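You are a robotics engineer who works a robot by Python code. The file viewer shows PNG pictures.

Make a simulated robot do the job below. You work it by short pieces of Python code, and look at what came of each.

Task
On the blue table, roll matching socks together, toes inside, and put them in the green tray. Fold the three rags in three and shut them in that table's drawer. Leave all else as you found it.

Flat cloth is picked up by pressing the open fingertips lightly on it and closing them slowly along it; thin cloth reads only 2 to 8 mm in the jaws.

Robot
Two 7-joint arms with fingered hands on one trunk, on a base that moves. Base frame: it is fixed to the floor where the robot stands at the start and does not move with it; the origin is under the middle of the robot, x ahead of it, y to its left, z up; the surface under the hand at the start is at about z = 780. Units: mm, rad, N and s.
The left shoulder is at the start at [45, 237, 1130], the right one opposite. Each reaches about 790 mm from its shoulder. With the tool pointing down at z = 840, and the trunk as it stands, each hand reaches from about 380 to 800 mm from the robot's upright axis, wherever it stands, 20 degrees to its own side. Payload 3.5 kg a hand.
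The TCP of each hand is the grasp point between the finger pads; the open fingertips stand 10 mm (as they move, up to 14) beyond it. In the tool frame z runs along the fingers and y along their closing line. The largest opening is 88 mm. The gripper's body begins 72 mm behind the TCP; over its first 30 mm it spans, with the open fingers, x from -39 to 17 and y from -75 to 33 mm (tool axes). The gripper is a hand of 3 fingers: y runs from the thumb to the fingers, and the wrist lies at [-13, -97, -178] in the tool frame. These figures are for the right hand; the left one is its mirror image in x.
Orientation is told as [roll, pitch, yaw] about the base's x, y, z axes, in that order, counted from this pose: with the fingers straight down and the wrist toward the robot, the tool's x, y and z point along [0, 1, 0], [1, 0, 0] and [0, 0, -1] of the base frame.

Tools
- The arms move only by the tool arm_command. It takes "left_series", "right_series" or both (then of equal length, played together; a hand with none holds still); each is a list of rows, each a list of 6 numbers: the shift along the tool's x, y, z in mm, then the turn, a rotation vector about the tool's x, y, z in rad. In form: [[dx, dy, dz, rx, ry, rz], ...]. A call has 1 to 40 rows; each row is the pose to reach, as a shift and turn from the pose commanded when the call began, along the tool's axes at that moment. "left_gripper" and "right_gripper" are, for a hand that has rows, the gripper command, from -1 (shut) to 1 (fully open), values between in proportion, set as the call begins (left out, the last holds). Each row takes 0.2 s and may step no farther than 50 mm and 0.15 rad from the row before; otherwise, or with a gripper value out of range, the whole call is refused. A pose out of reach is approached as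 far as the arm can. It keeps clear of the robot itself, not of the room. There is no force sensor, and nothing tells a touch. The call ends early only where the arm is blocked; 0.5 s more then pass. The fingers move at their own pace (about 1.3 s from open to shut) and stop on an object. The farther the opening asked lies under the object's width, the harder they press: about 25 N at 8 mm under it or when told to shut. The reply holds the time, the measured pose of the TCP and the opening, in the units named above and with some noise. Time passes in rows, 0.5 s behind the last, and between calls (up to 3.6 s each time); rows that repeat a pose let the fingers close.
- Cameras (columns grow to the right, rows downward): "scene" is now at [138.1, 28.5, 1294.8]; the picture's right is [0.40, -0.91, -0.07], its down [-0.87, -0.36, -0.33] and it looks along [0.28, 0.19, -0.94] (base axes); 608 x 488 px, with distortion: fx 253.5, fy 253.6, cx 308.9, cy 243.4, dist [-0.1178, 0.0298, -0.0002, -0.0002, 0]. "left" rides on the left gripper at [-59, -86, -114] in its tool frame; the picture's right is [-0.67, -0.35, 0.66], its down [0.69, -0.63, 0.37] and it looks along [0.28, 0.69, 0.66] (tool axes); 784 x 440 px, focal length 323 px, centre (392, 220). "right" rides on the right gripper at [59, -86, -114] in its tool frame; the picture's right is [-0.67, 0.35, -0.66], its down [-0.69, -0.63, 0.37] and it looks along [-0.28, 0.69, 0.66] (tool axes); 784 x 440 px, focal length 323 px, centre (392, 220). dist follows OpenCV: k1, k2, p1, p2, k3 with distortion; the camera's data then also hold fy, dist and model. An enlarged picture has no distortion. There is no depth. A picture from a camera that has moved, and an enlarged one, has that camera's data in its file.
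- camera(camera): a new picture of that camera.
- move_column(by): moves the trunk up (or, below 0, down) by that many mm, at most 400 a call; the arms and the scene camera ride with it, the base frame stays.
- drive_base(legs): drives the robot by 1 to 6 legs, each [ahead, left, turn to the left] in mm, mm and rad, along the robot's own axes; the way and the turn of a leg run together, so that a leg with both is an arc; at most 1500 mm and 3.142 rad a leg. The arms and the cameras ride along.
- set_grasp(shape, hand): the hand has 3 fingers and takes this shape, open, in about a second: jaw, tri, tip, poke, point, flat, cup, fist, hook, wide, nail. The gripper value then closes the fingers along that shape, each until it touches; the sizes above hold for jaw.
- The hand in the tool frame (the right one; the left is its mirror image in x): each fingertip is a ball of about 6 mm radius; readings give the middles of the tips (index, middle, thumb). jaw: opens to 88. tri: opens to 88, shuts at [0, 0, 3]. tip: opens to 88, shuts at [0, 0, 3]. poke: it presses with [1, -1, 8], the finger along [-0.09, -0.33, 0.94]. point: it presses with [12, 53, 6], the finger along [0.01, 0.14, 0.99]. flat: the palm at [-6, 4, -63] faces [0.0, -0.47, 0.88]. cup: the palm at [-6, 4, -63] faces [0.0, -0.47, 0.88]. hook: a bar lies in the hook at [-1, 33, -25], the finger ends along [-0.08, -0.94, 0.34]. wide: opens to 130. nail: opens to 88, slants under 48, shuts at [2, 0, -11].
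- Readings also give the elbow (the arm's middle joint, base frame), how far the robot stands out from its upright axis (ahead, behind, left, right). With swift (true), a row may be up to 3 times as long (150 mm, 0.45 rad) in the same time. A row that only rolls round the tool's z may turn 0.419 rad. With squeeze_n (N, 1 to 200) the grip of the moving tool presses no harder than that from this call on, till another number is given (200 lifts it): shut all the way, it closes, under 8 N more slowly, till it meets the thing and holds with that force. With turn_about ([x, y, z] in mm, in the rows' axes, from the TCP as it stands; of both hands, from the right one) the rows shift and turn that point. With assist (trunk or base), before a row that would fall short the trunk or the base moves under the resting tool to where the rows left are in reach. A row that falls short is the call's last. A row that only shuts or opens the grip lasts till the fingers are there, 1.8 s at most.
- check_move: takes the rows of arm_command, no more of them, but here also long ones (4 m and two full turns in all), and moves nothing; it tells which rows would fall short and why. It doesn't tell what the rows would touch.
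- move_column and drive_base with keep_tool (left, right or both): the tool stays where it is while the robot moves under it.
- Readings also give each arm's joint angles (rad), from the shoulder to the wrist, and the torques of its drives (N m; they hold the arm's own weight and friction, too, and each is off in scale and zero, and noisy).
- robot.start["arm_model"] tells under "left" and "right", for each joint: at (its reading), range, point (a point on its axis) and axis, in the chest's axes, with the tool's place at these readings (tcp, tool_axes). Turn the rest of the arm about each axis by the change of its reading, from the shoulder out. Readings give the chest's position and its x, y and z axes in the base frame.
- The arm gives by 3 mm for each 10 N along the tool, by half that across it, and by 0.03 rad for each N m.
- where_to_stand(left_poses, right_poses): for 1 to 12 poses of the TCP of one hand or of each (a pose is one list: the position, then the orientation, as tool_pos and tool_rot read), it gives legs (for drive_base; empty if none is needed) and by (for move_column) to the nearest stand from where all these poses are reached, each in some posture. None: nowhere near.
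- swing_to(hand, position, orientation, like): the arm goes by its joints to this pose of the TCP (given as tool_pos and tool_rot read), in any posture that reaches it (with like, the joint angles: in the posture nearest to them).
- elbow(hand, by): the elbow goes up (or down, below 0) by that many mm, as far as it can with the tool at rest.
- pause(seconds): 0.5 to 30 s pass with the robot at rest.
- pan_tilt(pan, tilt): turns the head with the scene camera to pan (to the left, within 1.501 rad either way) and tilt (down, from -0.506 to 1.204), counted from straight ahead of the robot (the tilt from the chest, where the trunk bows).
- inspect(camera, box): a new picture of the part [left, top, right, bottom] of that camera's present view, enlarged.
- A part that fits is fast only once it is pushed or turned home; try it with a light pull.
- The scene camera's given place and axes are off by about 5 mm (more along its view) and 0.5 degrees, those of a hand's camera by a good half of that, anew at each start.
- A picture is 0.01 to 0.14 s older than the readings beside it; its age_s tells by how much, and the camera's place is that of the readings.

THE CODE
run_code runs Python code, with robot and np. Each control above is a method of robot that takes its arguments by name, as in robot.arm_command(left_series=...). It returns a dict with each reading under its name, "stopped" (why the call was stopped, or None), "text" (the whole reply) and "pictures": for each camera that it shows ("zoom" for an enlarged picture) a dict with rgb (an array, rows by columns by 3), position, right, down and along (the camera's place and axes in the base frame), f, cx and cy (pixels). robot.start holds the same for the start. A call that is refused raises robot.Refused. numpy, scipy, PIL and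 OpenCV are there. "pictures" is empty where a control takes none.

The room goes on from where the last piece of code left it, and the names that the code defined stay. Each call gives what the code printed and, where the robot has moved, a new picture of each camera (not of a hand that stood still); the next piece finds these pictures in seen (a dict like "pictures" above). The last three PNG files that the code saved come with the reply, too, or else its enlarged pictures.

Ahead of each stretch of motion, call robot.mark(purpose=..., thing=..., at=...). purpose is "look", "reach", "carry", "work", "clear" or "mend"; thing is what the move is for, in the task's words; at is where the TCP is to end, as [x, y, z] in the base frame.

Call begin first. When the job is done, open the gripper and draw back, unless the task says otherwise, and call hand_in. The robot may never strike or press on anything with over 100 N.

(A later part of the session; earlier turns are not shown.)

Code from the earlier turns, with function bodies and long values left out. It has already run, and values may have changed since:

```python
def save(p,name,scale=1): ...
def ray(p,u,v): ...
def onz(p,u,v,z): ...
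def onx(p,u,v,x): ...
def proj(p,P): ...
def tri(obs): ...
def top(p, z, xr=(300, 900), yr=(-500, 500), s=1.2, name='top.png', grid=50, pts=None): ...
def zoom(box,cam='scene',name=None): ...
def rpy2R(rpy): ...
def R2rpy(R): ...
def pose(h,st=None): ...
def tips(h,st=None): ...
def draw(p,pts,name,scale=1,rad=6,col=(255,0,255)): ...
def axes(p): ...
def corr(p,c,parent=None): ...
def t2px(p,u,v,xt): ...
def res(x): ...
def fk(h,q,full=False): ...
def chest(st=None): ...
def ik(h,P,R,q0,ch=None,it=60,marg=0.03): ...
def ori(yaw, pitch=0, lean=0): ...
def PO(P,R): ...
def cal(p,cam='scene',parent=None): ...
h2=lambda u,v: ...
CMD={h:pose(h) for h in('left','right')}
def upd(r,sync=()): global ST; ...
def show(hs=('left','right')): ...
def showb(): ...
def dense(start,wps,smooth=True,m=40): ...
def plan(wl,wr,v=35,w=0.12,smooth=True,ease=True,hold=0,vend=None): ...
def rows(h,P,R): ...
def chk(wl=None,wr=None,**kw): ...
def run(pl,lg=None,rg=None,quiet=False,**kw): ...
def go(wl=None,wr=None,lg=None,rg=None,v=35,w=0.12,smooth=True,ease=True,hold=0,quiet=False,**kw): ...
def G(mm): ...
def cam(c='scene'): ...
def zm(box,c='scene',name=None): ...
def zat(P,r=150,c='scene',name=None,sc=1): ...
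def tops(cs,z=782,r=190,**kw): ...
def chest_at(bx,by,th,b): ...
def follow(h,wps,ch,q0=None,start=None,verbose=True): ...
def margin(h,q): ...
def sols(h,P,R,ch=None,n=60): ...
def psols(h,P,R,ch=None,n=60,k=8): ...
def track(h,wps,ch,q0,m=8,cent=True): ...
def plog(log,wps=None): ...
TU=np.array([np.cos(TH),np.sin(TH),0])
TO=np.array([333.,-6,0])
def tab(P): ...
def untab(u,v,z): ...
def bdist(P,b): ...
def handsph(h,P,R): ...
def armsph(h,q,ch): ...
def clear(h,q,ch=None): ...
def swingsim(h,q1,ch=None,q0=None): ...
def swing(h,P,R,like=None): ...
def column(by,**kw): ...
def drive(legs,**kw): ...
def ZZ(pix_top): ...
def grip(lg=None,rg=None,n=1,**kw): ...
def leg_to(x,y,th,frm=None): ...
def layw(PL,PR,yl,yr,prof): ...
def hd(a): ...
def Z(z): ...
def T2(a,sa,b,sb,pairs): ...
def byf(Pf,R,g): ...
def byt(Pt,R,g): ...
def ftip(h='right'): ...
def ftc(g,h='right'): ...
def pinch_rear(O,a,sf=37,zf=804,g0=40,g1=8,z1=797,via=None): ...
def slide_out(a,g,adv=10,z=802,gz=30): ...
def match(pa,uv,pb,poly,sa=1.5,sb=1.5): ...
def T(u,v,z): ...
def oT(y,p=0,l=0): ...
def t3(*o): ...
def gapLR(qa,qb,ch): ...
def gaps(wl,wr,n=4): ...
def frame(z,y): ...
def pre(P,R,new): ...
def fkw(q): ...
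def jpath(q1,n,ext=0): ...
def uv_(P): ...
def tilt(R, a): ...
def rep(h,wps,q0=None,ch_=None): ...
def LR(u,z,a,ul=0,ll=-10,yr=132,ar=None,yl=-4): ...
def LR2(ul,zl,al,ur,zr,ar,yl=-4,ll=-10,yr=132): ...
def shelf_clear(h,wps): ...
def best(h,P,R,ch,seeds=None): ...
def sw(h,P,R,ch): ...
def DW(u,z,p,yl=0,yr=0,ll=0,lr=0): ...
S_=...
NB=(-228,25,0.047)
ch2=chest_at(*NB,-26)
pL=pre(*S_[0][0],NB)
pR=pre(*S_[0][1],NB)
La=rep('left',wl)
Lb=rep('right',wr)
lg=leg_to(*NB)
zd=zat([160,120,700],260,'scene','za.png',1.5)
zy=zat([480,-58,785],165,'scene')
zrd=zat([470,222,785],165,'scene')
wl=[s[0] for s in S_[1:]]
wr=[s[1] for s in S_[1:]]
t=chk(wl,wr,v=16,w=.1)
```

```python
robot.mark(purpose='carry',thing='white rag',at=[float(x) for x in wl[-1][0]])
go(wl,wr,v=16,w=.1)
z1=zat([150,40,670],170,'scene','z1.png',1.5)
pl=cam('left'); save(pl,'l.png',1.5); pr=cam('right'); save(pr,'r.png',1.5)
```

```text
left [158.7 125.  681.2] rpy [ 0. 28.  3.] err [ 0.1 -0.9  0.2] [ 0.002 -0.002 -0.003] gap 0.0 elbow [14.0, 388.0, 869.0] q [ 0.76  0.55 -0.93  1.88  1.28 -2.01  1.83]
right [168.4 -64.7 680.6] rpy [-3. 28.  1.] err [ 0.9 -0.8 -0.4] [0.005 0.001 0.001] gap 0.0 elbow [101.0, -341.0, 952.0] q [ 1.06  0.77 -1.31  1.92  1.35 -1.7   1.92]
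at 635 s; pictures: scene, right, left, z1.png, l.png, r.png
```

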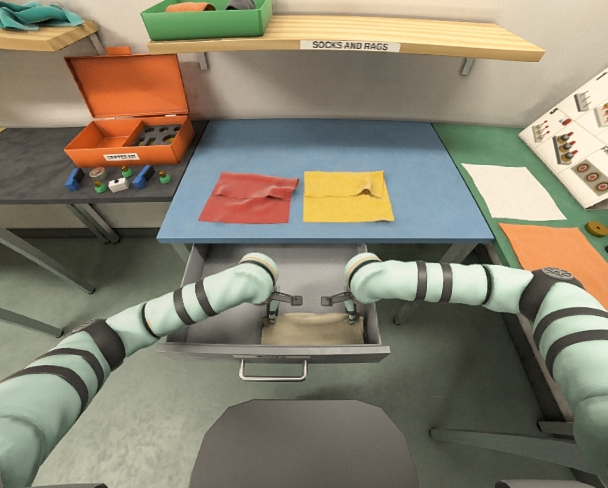

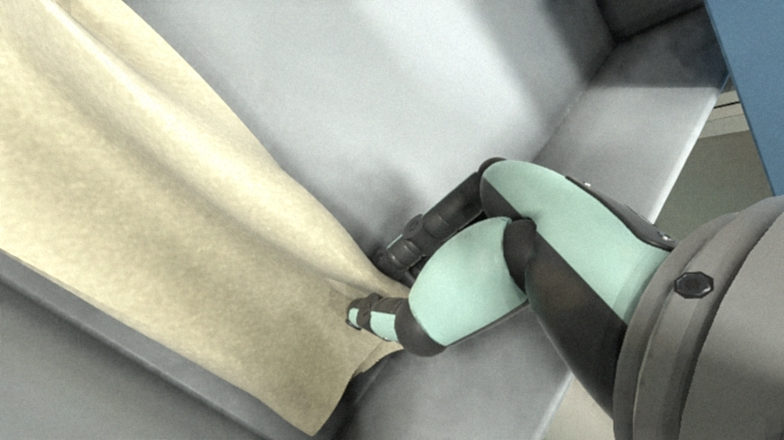

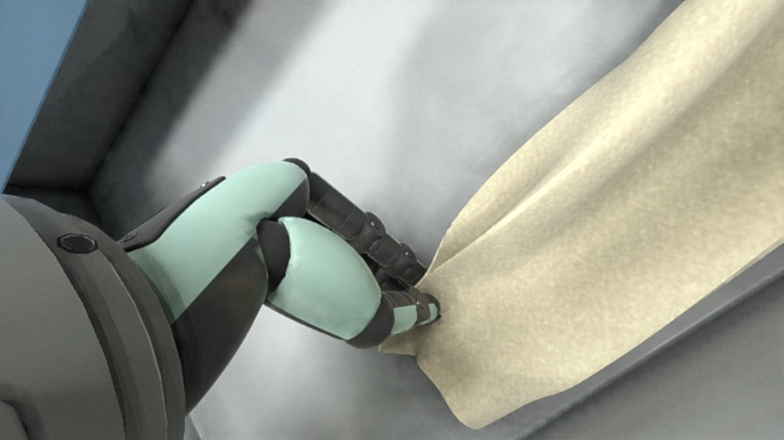

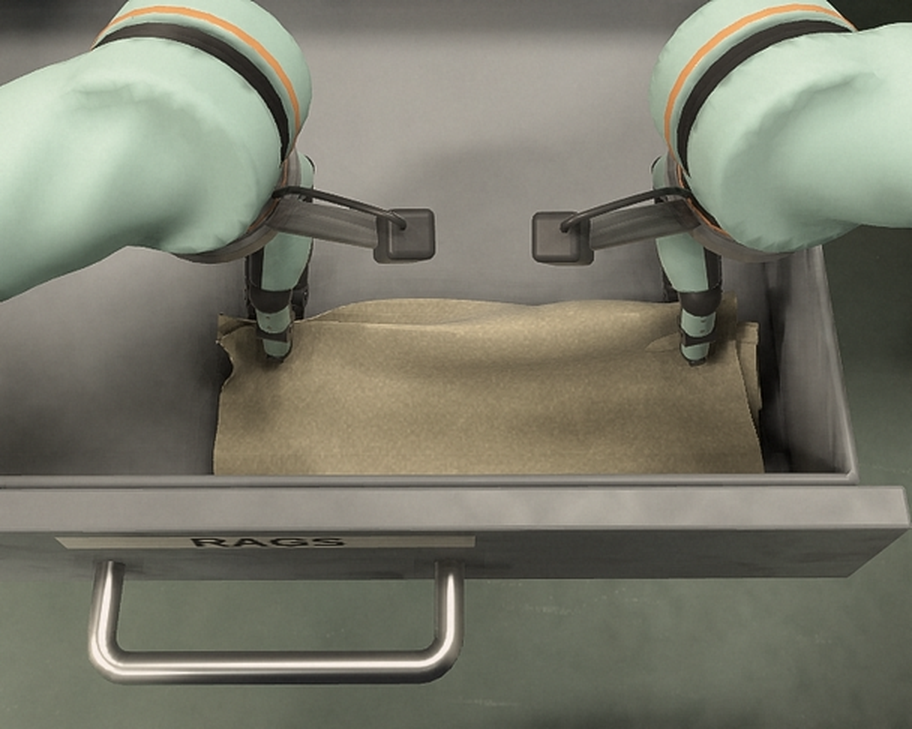

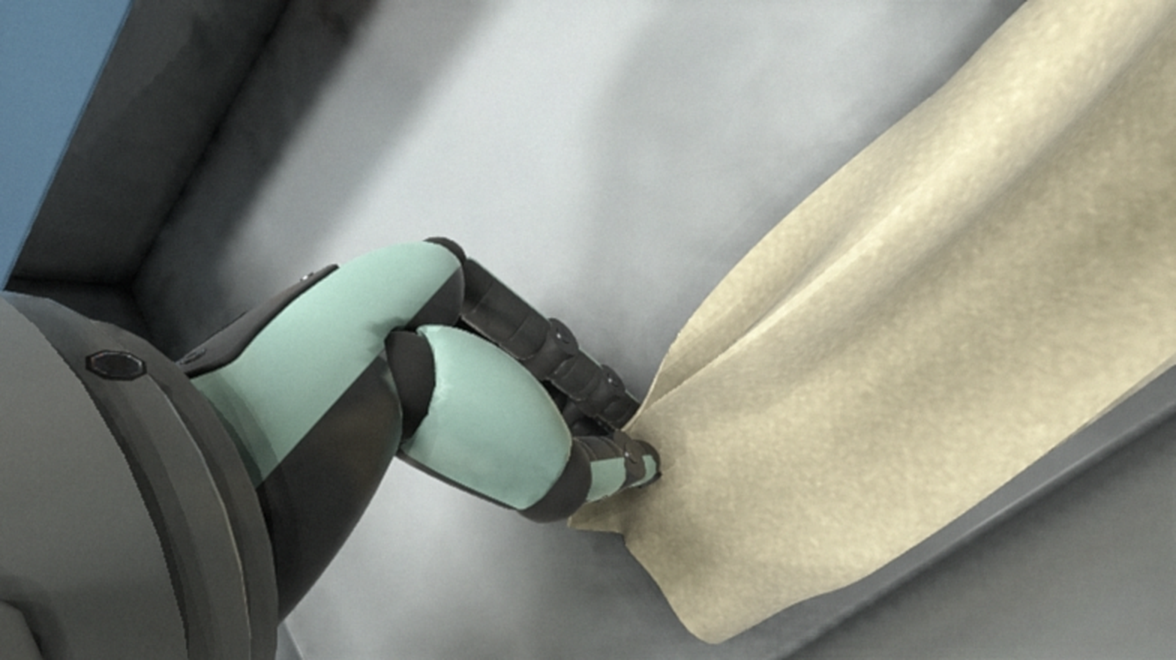

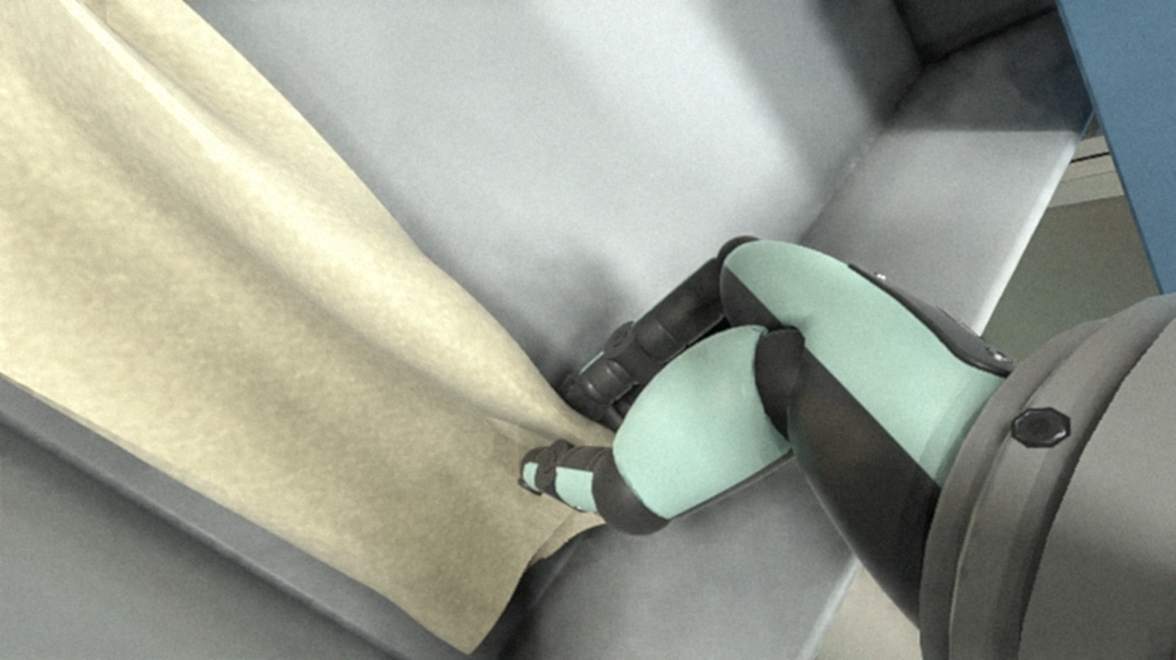

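```python
za=zat([145,-90,665],50,'scene','za.png',1.5)
zr=zm([290,300,450,440],'right'); save(zr,'zr.png',1.5)
zb=zat([135,150,665],50,'scene','zb.png',1.5)
for uv in [(712,643),(860,578),(1100,410)]: print(uv_(onz(pl,uv[0]/1.5,uv[1]/1.5,662)))
print(uv_(onz(pr,472/1.5,654/1.5,662)))
P,e=t3((z1,760,408),(pr,530,566)); print(uv_(P),e)
```

```text
[-239.  168.  662.]
[-246.  118.  662.]
[-244.   45.  662.]
[-240.  -86.  662.]
[-207.  -82.  666.] [1.8, 1.8]
at 635 s; pictures: za.png, zr.png, zb.png
```

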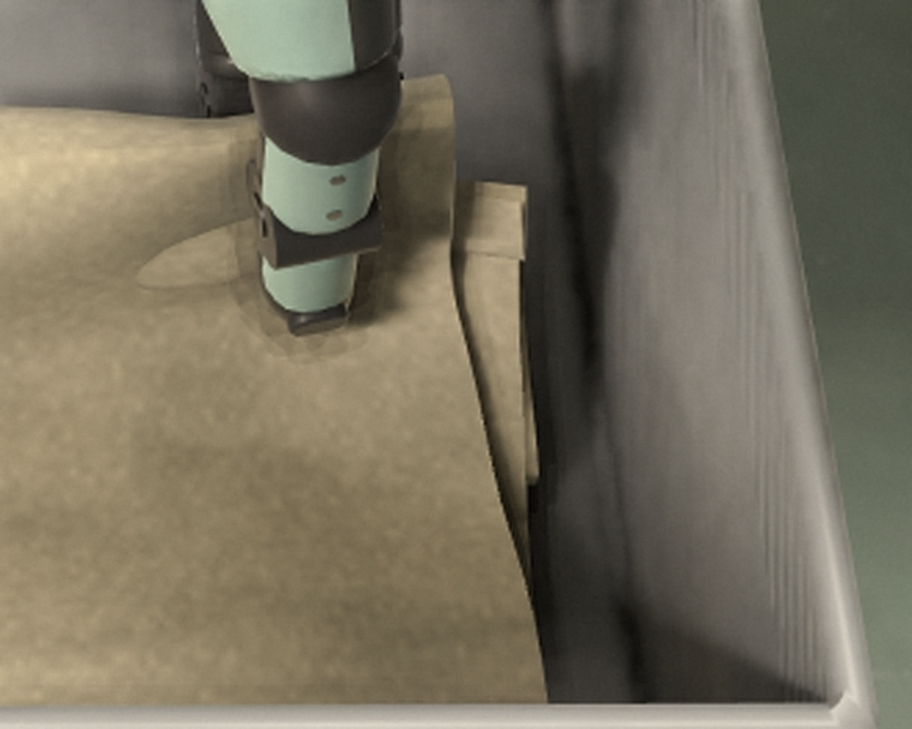

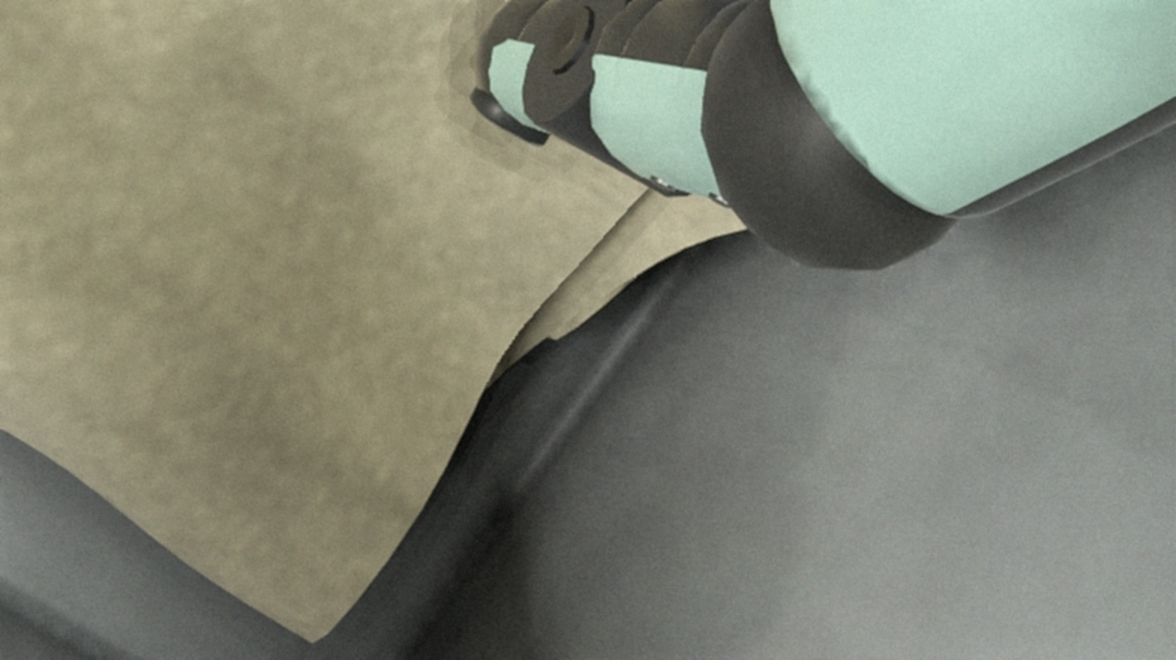

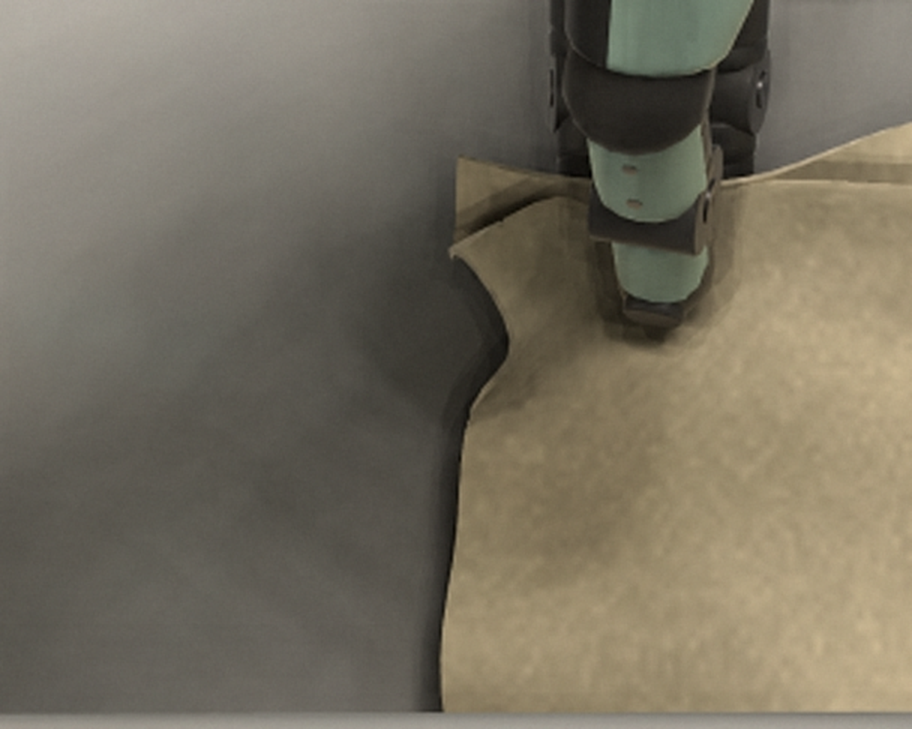

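```python
A_=[DW(-161,681,-26,lr=-3)]
B_=[DW(-135,679,-16,lr=-3),DW(-112,682,-8,lr=-3),DW(-108,740,0,lr=-2),DW(-105,830,2)]
wl=[s[0] for s in A_+B_]; wr=[s[1] for s in A_+B_]
t=chk(wl,wr,v=16,w=.1)
if 'short' not in t:
    robot.mark(purpose='clear',thing='white rag',at=[float(x) for x in wl[-1][0]])
    go(wl[:1],wr[:1],lg=G(30),rg=G(30),v=3,w=.03,ease=False)
    go(wl[1:],wr[1:],v=18,w=.09)
    z1=zat([150,40,670],170,'scene','z1.png',1.5)
    pl=cam('left'); pr=cam('right')
    top([z1],665,xr=(60,300),yr=(-130,210),s=2.6,grid=50,name='top.png')
```

```text
15 rows: every row is in reach
left fingertips at the last pose, as now bent (base frame): [[220.0, 123.0, 828.0], [220.0, 138.0, 827.0], [206.0, 127.0, 827.0]]
right fingertips at the last pose, as now bent (base frame): [[225.0, -58.0, 829.0], [227.0, -71.0, 827.0], [213.0, -63.0, 827.0]]
left [166.1 124.7 680.6] rpy [ 0. 26.  3.] err [ 0.5 -1.6 -0.4] [ 0.002  0.    -0.003] gap 29.4 elbow [15.0, 388.0, 869.0] q [ 0.76  0.55 -0.93  1.87  1.24 -1.99  1.82]
right [175.  -64.8 680.9] rpy [-3. 26.  1.] err [ 0.5 -1.3 -0.1] [ 0.006  0.002 -0.001] gap 30.7 elbow [100.0, -341.0, 951.0] q [ 1.05  0.77 -1.31  1.92  1.31 -1.69  1.93]
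left [221.8 127.2 830. ] rpy [ 0. -2.  3.] err [ 0.3 -1.7  0. ] [ 0.005  0.004 -0.002] gap 29.4 elbow [34.0, 380.0, 882.0] q [ 0.82  0.52 -0.76  2.22  1.13 -2.36  1.98]
right [231.  -62.3 829.8] rpy [ 0. -2.  3.] err [ 0.5 -1.4 -0.2] [ 0.004 -0.002  0.002] gap 31.0 elbow [109.0, -367.0, 1003.0] q [ 1.16  0.92 -1.15  2.29  1.17 -1.95  2.17]
at 639 s; pictures: scene, right, left, z1.png, top.png
```

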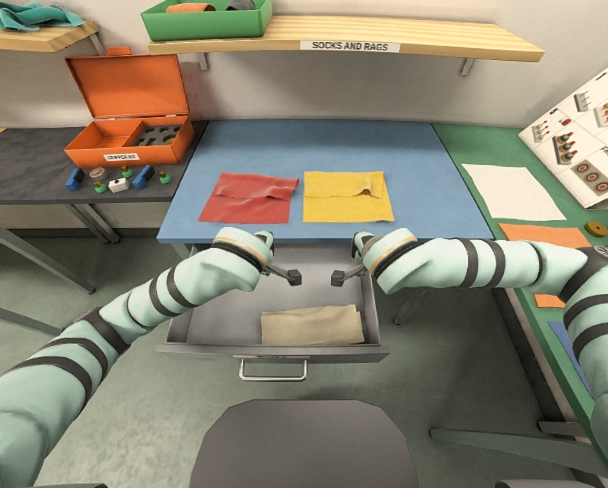

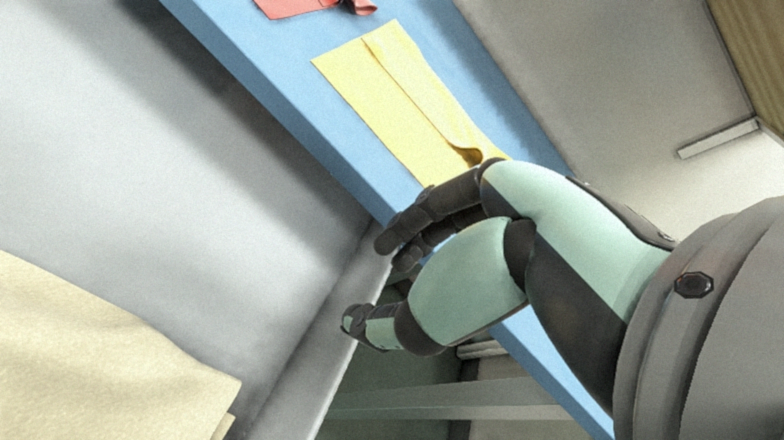

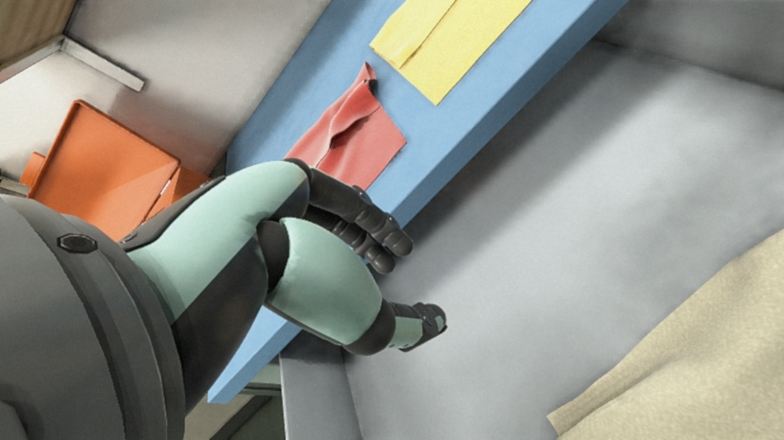

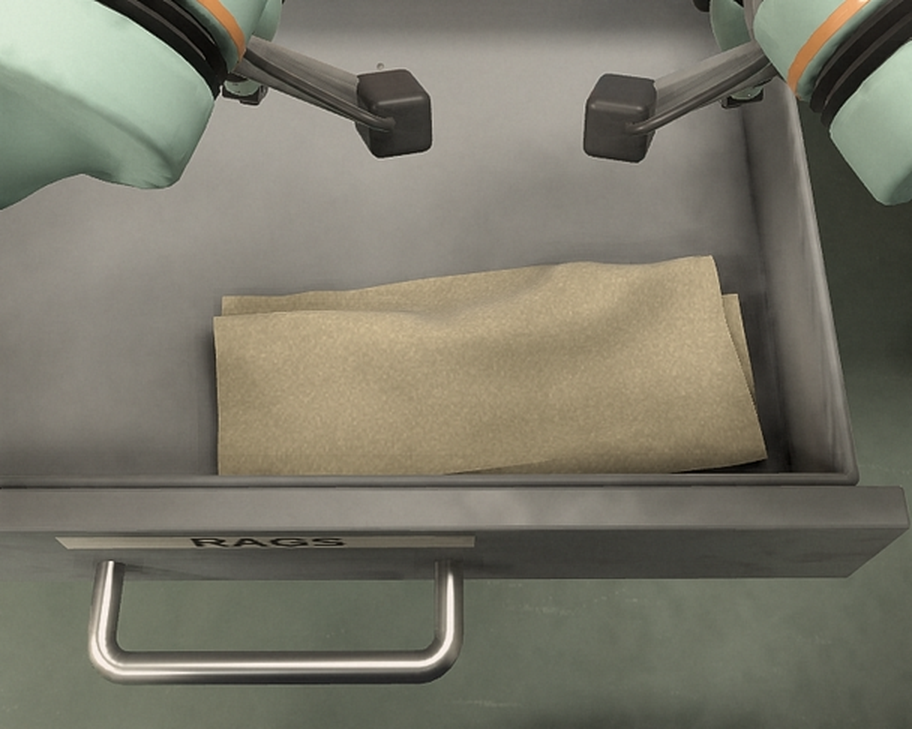

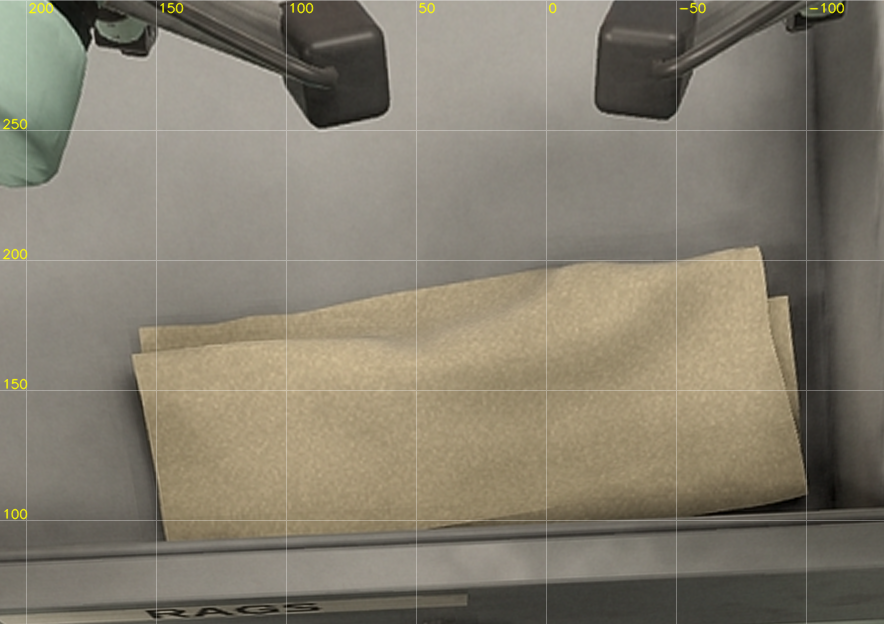

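```python
za=zat([140,130,665],60,'scene','za.png',1.5)
zb=zat([160,-70,665],60,'scene','zb.png',1.5)
zl=zm([520,290,784,440],'left'); save(zl,'zl.png',1.5)
```

```text
at 639 s; pictures: za.png, zb.png, zl.png
```

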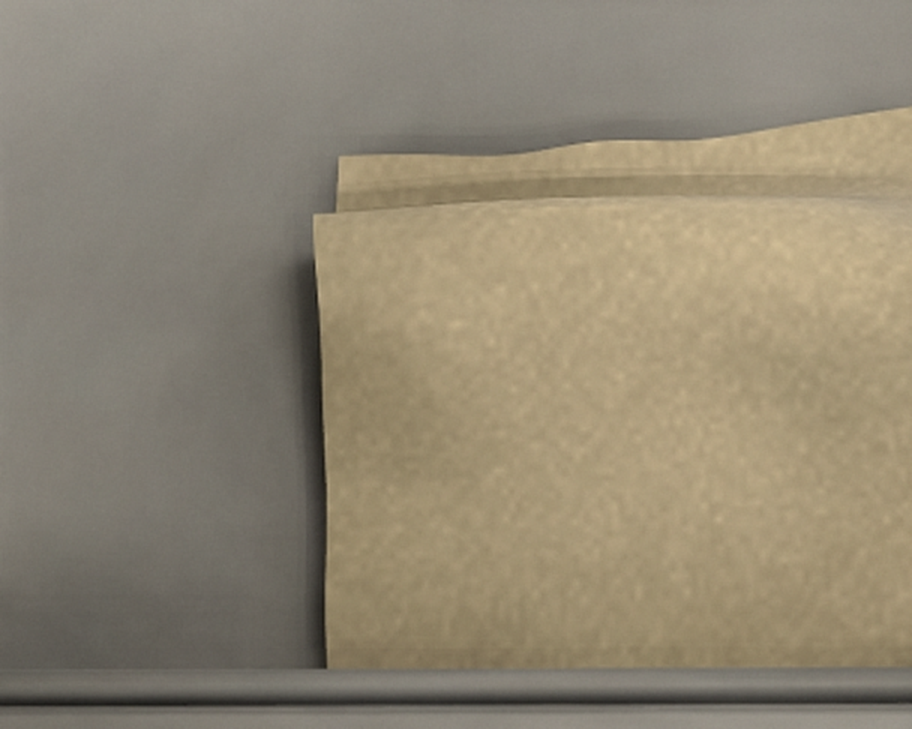

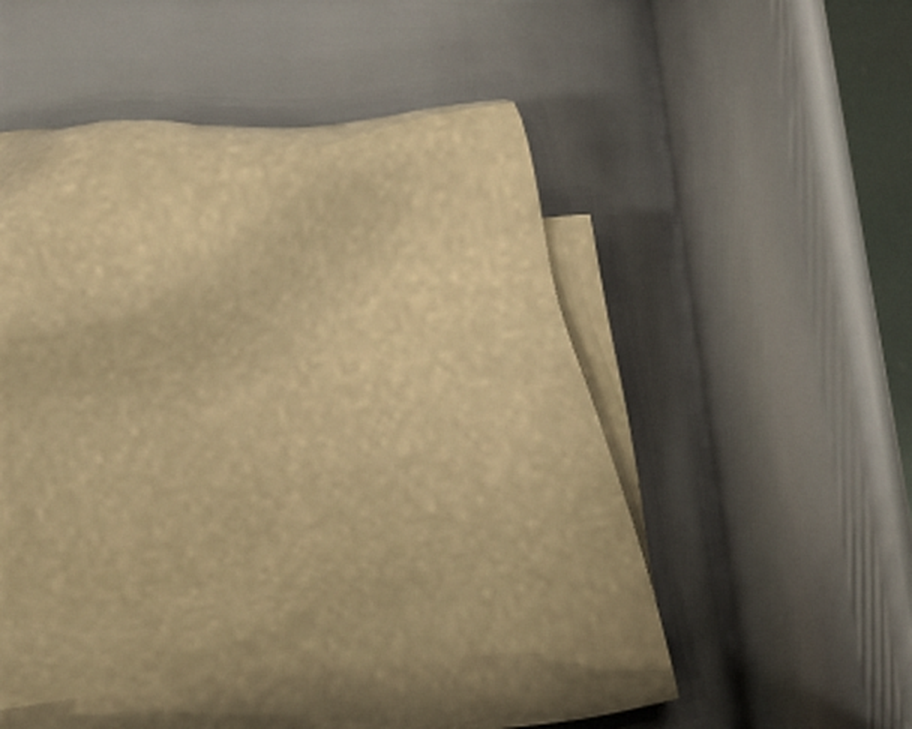

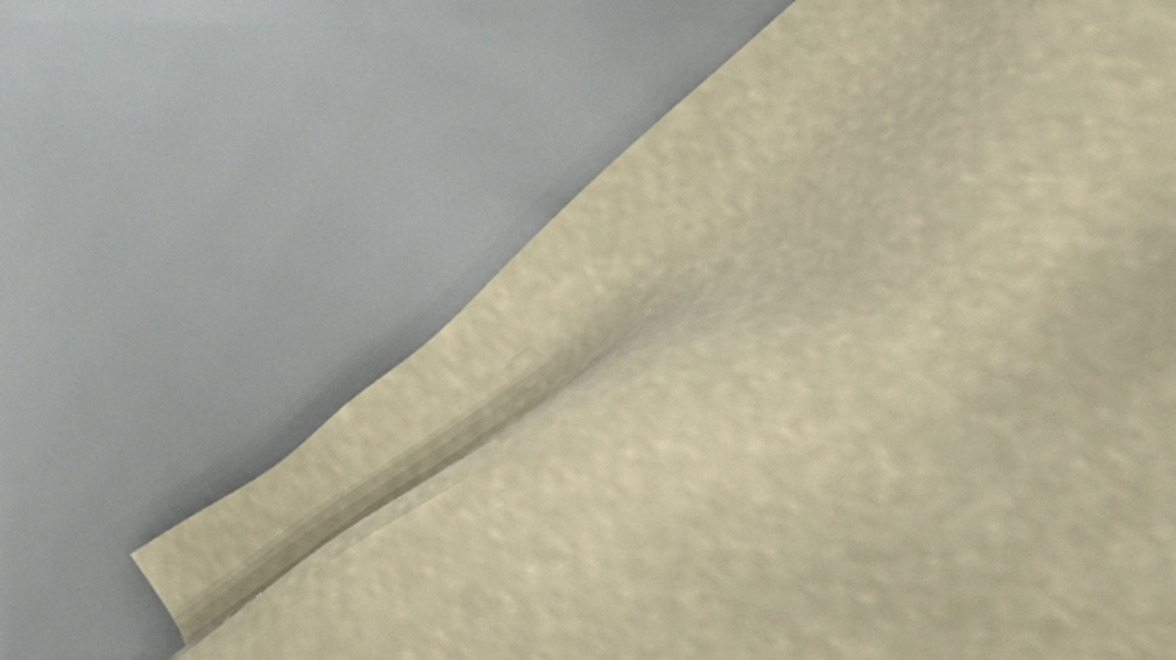

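```python
NB=(-220,175,0.047); ch2=chest_at(*NB,-26)
HL=(np.array([440,316,850.]),oT(-3,3)); HR=(np.array([445,124,850.]),oT(-1,3))
rep('left',[HL,([470,316,791],oT(-3,3))],None,ch2); rep('right',[HR,([465,124,791],oT(-1,3))],None,ch2)
robot.mark(purpose='reach',thing='red rag',at=[470.,316.,791.])
drive([leg_to(*NB)])
wl=[HL]; wr=[HR]
t=chk(wl,wr,v=35); print(gaps(wl,wr))
if 'short' not in t:
    go(wl,wr,lg=G(46),rg=G(46),v=35)
    z1=zat([480,130,790],80,'scene','z1.png',1.5)
    pl=cam('left'); save(pl,'l.png',1.5); pr=cam('right'); save(pr,'r.png',1.5)
```

```text
left [122. 317. 850.] e 0.0 0.0 margin 1.05 q [ 1.27  0.65 -0.89  1.42  1.08 -1.48  1.33] wrist [ 334.  329. 1022.] elbow [127. 527. 996.]
left [152. 315. 791.] e 0.2 0.0 margin 0.94 q [ 1.26  0.54 -0.94  1.15  0.96 -1.24  1.19] wrist [364. 329. 963.] elbow [131. 497. 979.]
right [118. 125. 850.] e 0.0 0.0 margin 1.03 q [ 1.39  0.63 -1.07  1.4   1.11 -1.49  1.54] wrist [ 339.  108. 1023.] elbow [ 172. -125. 1021.]
right [138. 124. 791.] e 0.2 0.0 margin 0.94 q [ 1.34  0.54 -1.11  1.2   0.99 -1.29  1.44] wrist [359. 108. 964.] elbow [ 168. -104.  996.]
base [-222.0, 173.6, 0.046] chest [-185.6, 174.4, 1094.9] 12.0 travel [-175.0, 279.0] out [510.0, 260.0, 410.0, 470.0] head [0.0, 0.749] t 641.3
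left [231.  273.1 830. ] rpy [ 0. -2.  3.] err [0. 0. 0.] [0. 0. 0.] gap 29.4 elbow [43.0, 526.0, 882.0] q [ 0.82  0.52 -0.76  2.22  1.13 -2.36  1.98]
right [240.4  83.4 829.7] rpy [ 0. -2.  3.] err [0. 0. 0.] [0. 0. 0.] gap 31.0 elbow [119.0, -222.0, 1003.0] q [ 1.16  0.92 -1.15  2.29  1.17 -1.95  2.17]
7 rows: every row is in reach
left fingertips at the last pose, as now bent (base frame): [[461.0, 311.0, 848.0], [462.0, 325.0, 849.0], [419.0, 316.0, 846.0]]
right fingertips at the last pose, as now bent (base frame): [[466.0, 130.0, 848.0], [467.0, 116.0, 848.0], [423.0, 124.0, 847.0]]
([21, 21, 22, 23, 24, 24, 25, 25], [190, 190, 191, 191, 191, 192, 192, 192])
left [439.8 316.2 850.6] rpy [ 0. -3. -0.] err [-0.2  0.2  0.6] [0.002 0.    0.   ] gap 44.6 elbow [113.0, 507.0, 962.0] q [ 1.16  0.54 -0.66  1.42  0.98 -1.6   1.23]
right [444.8 124.5 850.7] rpy [-0. -3.  2.] err [-0.2  0.5  0.7] [-0.004  0.     0.001] gap 44.9 elbow [167.9, -125.0, 1025.0] q [ 1.39  0.62 -1.07  1.4   1.11 -1.49  1.54]
at 643 s; pictures: scene, right, left, z1.png, l.png, r.png
```

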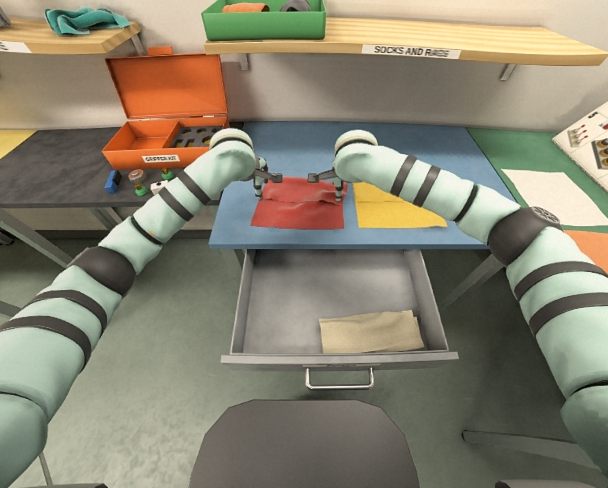

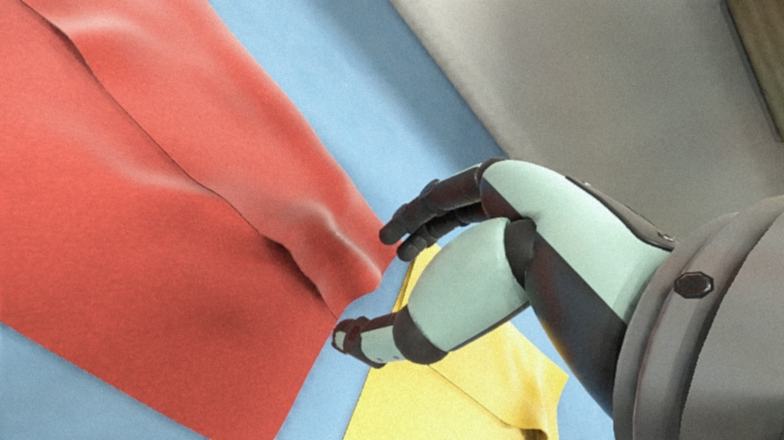

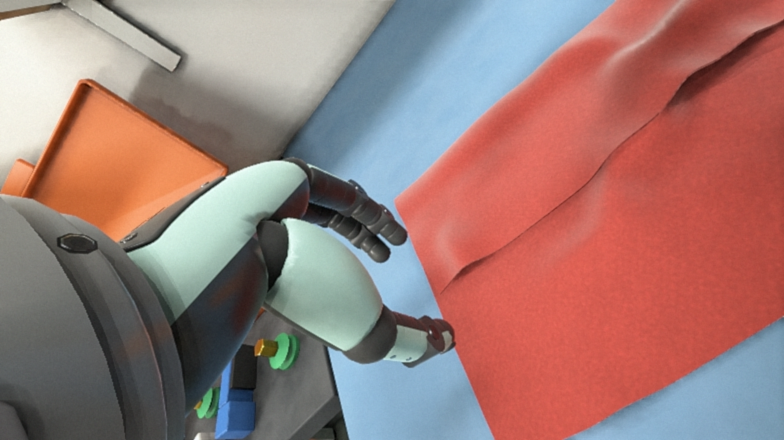

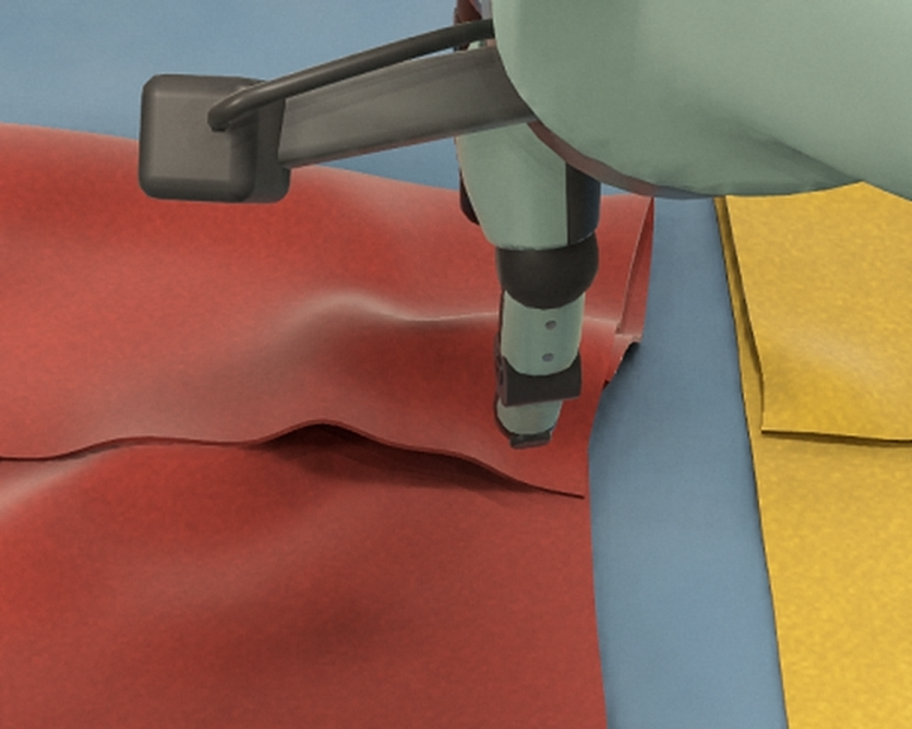

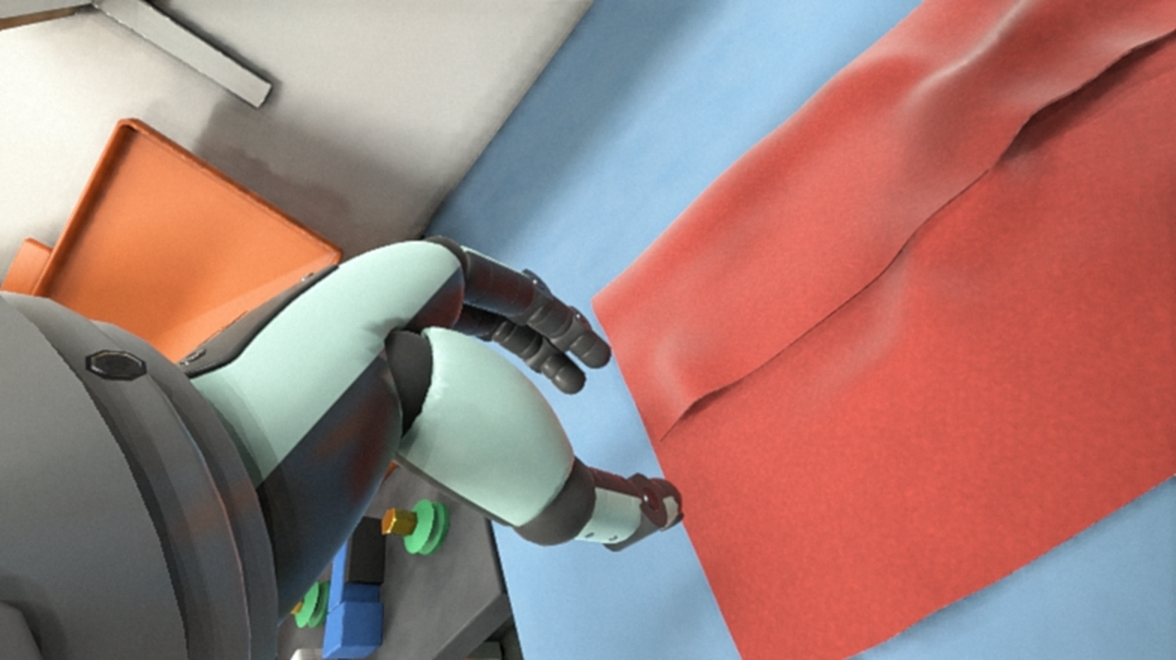

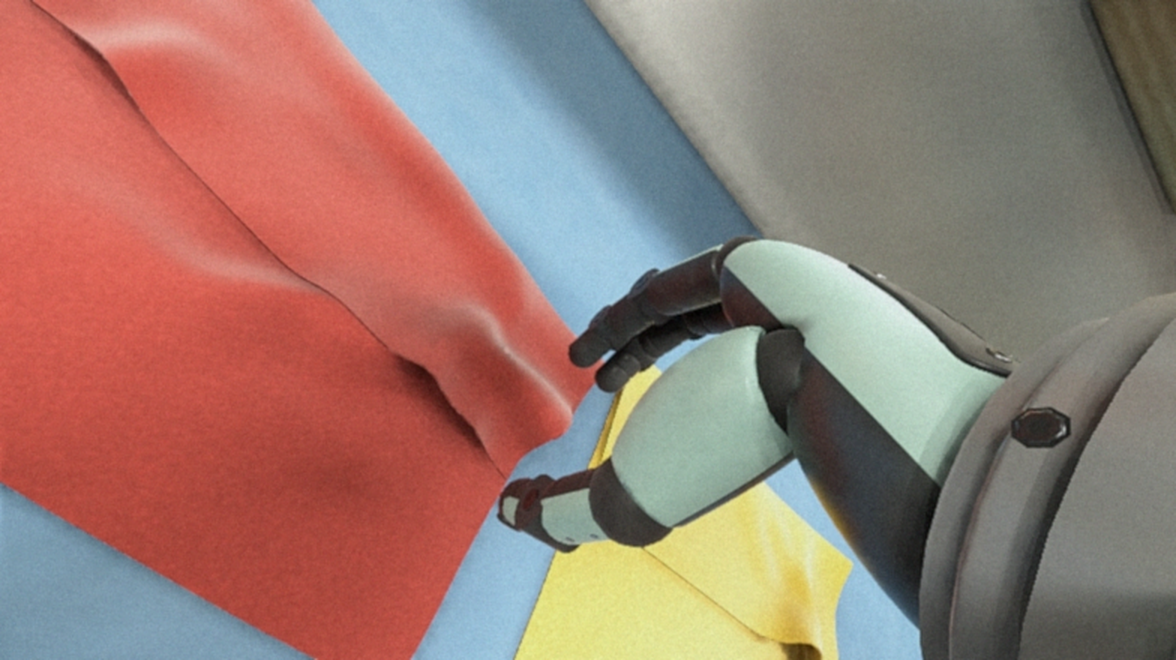

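```python
for n,a,b in [('flap corner',(584,497),(505,478)),('crest F',(617,331),(570,413)),('crest M',(641,341),(563,433)),('bump',(345,300),(478,316)),('ridge',(420,320),(508,352)),('hem arch',(322,422),(432,375))]:
    P,e=t3((z1,*a),(pr,*b)); print(n,P.round(0),uv_(P),np.round(e,1))
for uv in [(0,484),(314,659)]: print('near hem R',uv_(onz(pr,uv[0]/1.5,uv[1]/1.5,782)))
for uv in [(850,659),(1175,476)]: print('near hem L',uv_(onz(pl,uv[0]/1.5,uv[1]/1.5,782)))
for uv in [(662,440),(592,301),(745,372)]: print('L',uv_(onz(pl,uv[0]/1.5,uv[1]/1.5,785)))
za=zat([322,310,770],50,'scene','za.png',1.5); zb=zat([330,115,770],50,'scene','zb.png',1.5)
zc=zat([470,222,785],165,'scene'); top([zc],783,xr=(300,620),yr=(60,370),s=2.8,grid=50,name='top2.png')
```

```text
flap corner [460. 101. 776.] [132. 101. 776.] [0.1 0.1]
crest F [503.  93. 786.] [174.  91. 786.] [1.1 1.1]
crest M [492.  90. 789.] [164.  89. 789.] [2.4 2.4]
bump [512. 156. 782.] [187. 153. 782.] [1.9 1.9]
ridge [502. 137. 788.] [176. 135. 788.] [0.7 0.7]
hem arch [459. 159. 797.] [134. 159. 797.] [1. 1.]
near hem R [ 46. 219. 782.]
near hem R [ 47. 132. 782.]
near hem L [ 52. 319. 782.]
near hem L [ 46. 227. 782.]
L [149. 331. 785.]
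L [254. 322. 785.]
L [145. 284. 785.]
at 643 s; pictures: za.png, zb.png, top2.png
```

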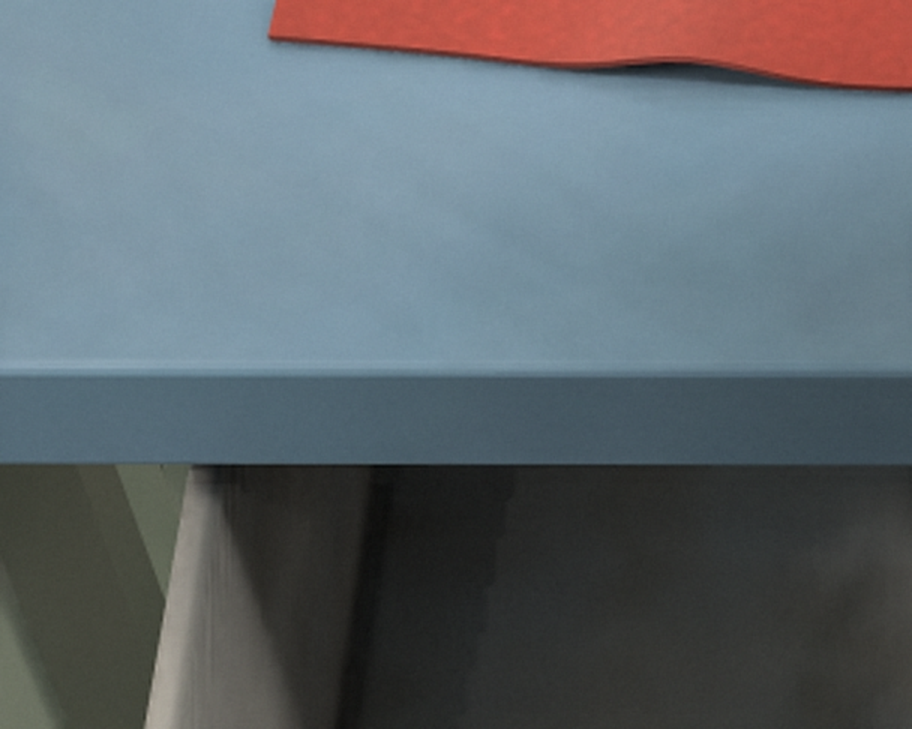

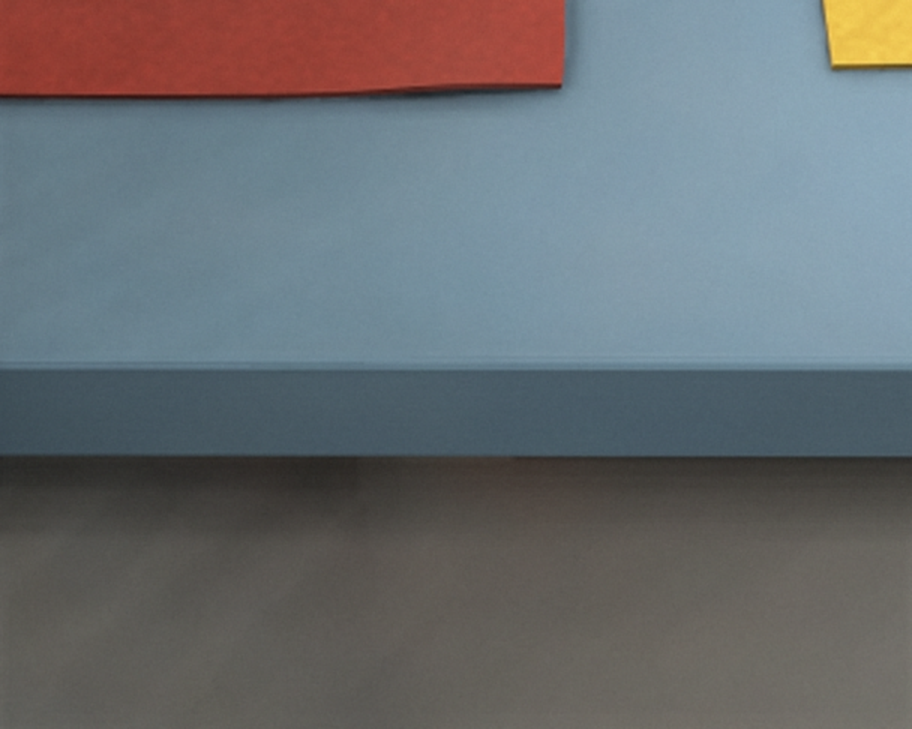

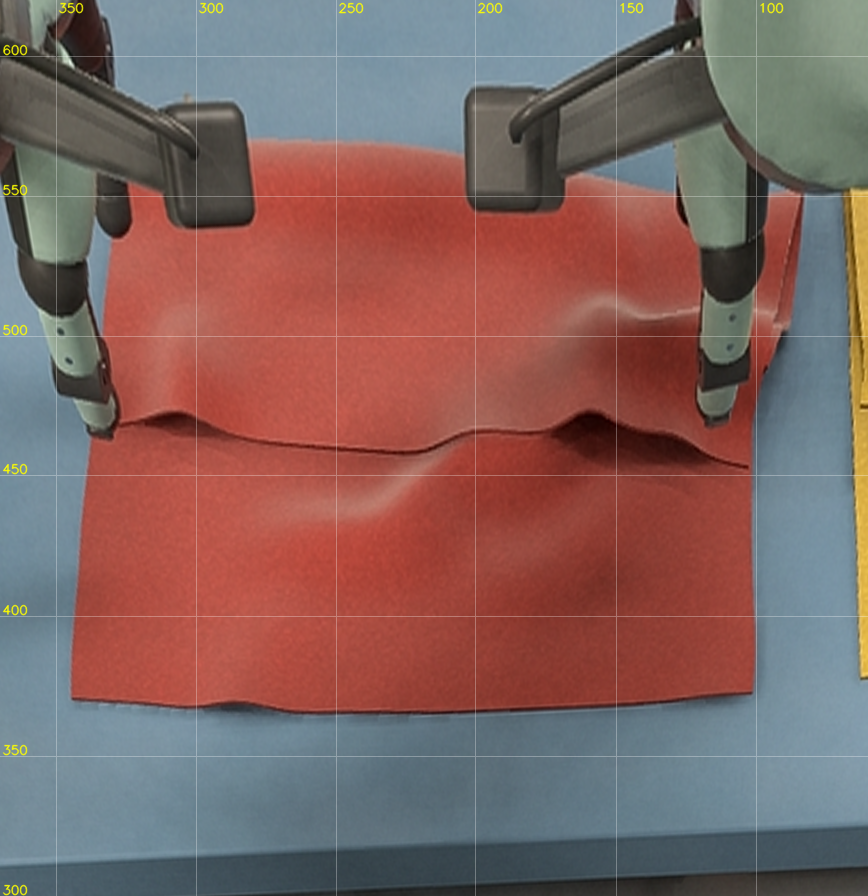

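```python
print('edge top',uv_(onz(za,600/1.5,373/1.5,779)),uv_(onz(zb,450/1.5,366/1.5,779)), (onz(za,600/1.5,373/1.5,779)-TO)[:2]@TU[:2],(onz(zb,450/1.5,366/1.5,779)-TO)[:2]@TU[:2])
for z in (756,753,750): print(z,(onz(za,600/1.5,464/1.5,z)-TO)[:2]@TU[:2],(onz(zb,450/1.5,457/1.5,z)-TO)[:2]@TU[:2])
for h in ('left','right'):
    P,R=pose(h); print(h,((tips(h)-P)@R).round(1))
def FP(h,u,v,z,yaw,p,o=38):
    # pose whose two fingertips' middle is at (u,v,z)
    R=oT(yaw,p); return (T(u,v,z)-R@np.array([2 if h=='left' else -2,o/2+6,3.5]),R)
UE=-1.0; ZF=787.3
slideL=[FP('left',179,311,ZF+22,-6,1.5),FP('left',179,311,ZF,-6,1.5),FP('left',UE+30,319,ZF,0,1.5)]
slideR=[FP('right',159,116,ZF+26,-6,1.5),FP('right',162,116,ZF,-6,1.5),FP('right',UE+30,124,ZF,0,1.5)]
rollL=[FP('left',UE+30,319,ZF,0,p) for p in (13,25,37.5)]; rollR=[FP('right',UE+30,124,ZF,0,p) for p in (13,25,37.5)]
rep('left',slideL+rollL); rep('right',slideR+rollR); t=chk(slideL+rollL,slideR+rollR,v=20); print(gaps(slideL+rollL,slideR+rollR))
```

```text
edge top [ -2. 297. 779.] [ -2. 124. 779.] -1.9296159986796906 -2.0961817266250646
756 -1.071289032000876 -1.4547026005013242
753 0.9793067852971992 0.5937395943933111
750 3.0299026025952727 2.6421817892880037
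left [[ -5.3  30.    3.2]
 [  9.6  28.7   2.7]
 [  0.8 -28.9   2.7]]
right [[  4.4  28.2   3.2]
 [ -9.5  29.2   2.7]
 [ -0.5 -30.5   2.2]]
left [154. 312. 812.] e 0.2 0.001 margin 0.9 q [ 1.25  0.5  -0.79  1.11  0.99 -1.3   1.04] wrist [371. 331. 987.] elbow [129. 485. 978.]
left [154. 312. 790.] e 0.0 0.0 margin 0.89 q [ 1.24  0.49 -0.85  1.07  0.97 -1.22  1.03] wrist [371. 331. 965.] elbow [128. 483. 975.]
left [  4. 317. 790.] e 0.0 0.0 margin 0.64 q [ 1.08  0.78 -1.03  1.87  0.99 -1.65  1.76] wrist [220. 319. 965.] elbow [ 83. 571. 968.]
left [  4. 317. 785.] e 0.1 0.0 margin 0.56 q [ 1.09  0.82 -1.18  1.95  0.7  -1.58  1.93] wrist [187. 317. 937.] elbow [ 78. 581. 972.]
left [  5. 317. 780.] e 0.2 0.0 margin 0.54 q [ 1.08  0.83 -1.32  1.98  0.4  -1.59  2.13] wrist [159. 316. 900.] elbow [ 74. 582. 967.]
left [  7. 317. 775.] e 0.2 0.0 margin 0.58 q [ 1.08  0.8  -1.47  1.93  0.12 -1.66  2.34] wrist [139. 315. 857.] elbow [ 74. 576. 959.]
right [134. 121. 816.] e 0.1 0.0 margin 0.94 q [ 1.38  0.53 -1.09  1.2   1.06 -1.42  1.54] wrist [359. 114. 991.] elbow [ 170. -101. 1011.]
right [137. 121. 790.] e 0.0 0.0 margin 0.9 q [ 1.35  0.5  -1.11  1.14  1.01 -1.35  1.51] wrist [362. 114. 965.] elbow [ 167.  -94. 1000.]
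right [  4. 126. 790.] e 0.0 0.0 margin 0.69 q [ 1.18  0.71 -1.13  1.82  1.02 -1.67  1.86] wrist [230. 103. 965.] elbow [ 138. -169.  978.]
right [  4. 126. 785.] e 0.1 0.0 margin 0.61 q [ 1.16  0.73 -1.24  1.9   0.73 -1.65  2.01] wrist [197. 101. 937.] elbow [ 132. -177.  972.]
right [  5. 126. 780.] e 0.1 0.0 margin 0.59 q [ 1.15  0.73 -1.38  1.93  0.45 -1.67  2.19] wrist [170. 100. 900.] elbow [ 130. -177.  967.]
right [  7. 126. 775.] e 0.2 0.0 margin 0.6 q [ 1.15  0.7  -1.52  1.88  0.2  -1.75  2.4 ] wrist [150.  99. 857.] elbow [ 128. -169.  959.]
18 rows: every row is in reach
left fingertips at the last pose, as now bent (base frame): [[351.0, 307.0, 790.0], [350.0, 321.0, 790.0], [304.0, 310.0, 755.0]]
right fingertips at the last pose, as now bent (base frame): [[358.0, 127.0, 790.0], [360.0, 113.0, 790.0], [312.0, 119.0, 755.0]]
([24, 22, 22, 22, 21, 21, 21, 21, 21, 21, 21, 21, 21], [192, 192, 192, 191, 191, 191, 191, 191, 191, 191, 191, 191, 191])
at 643 s; pictures: scene
```

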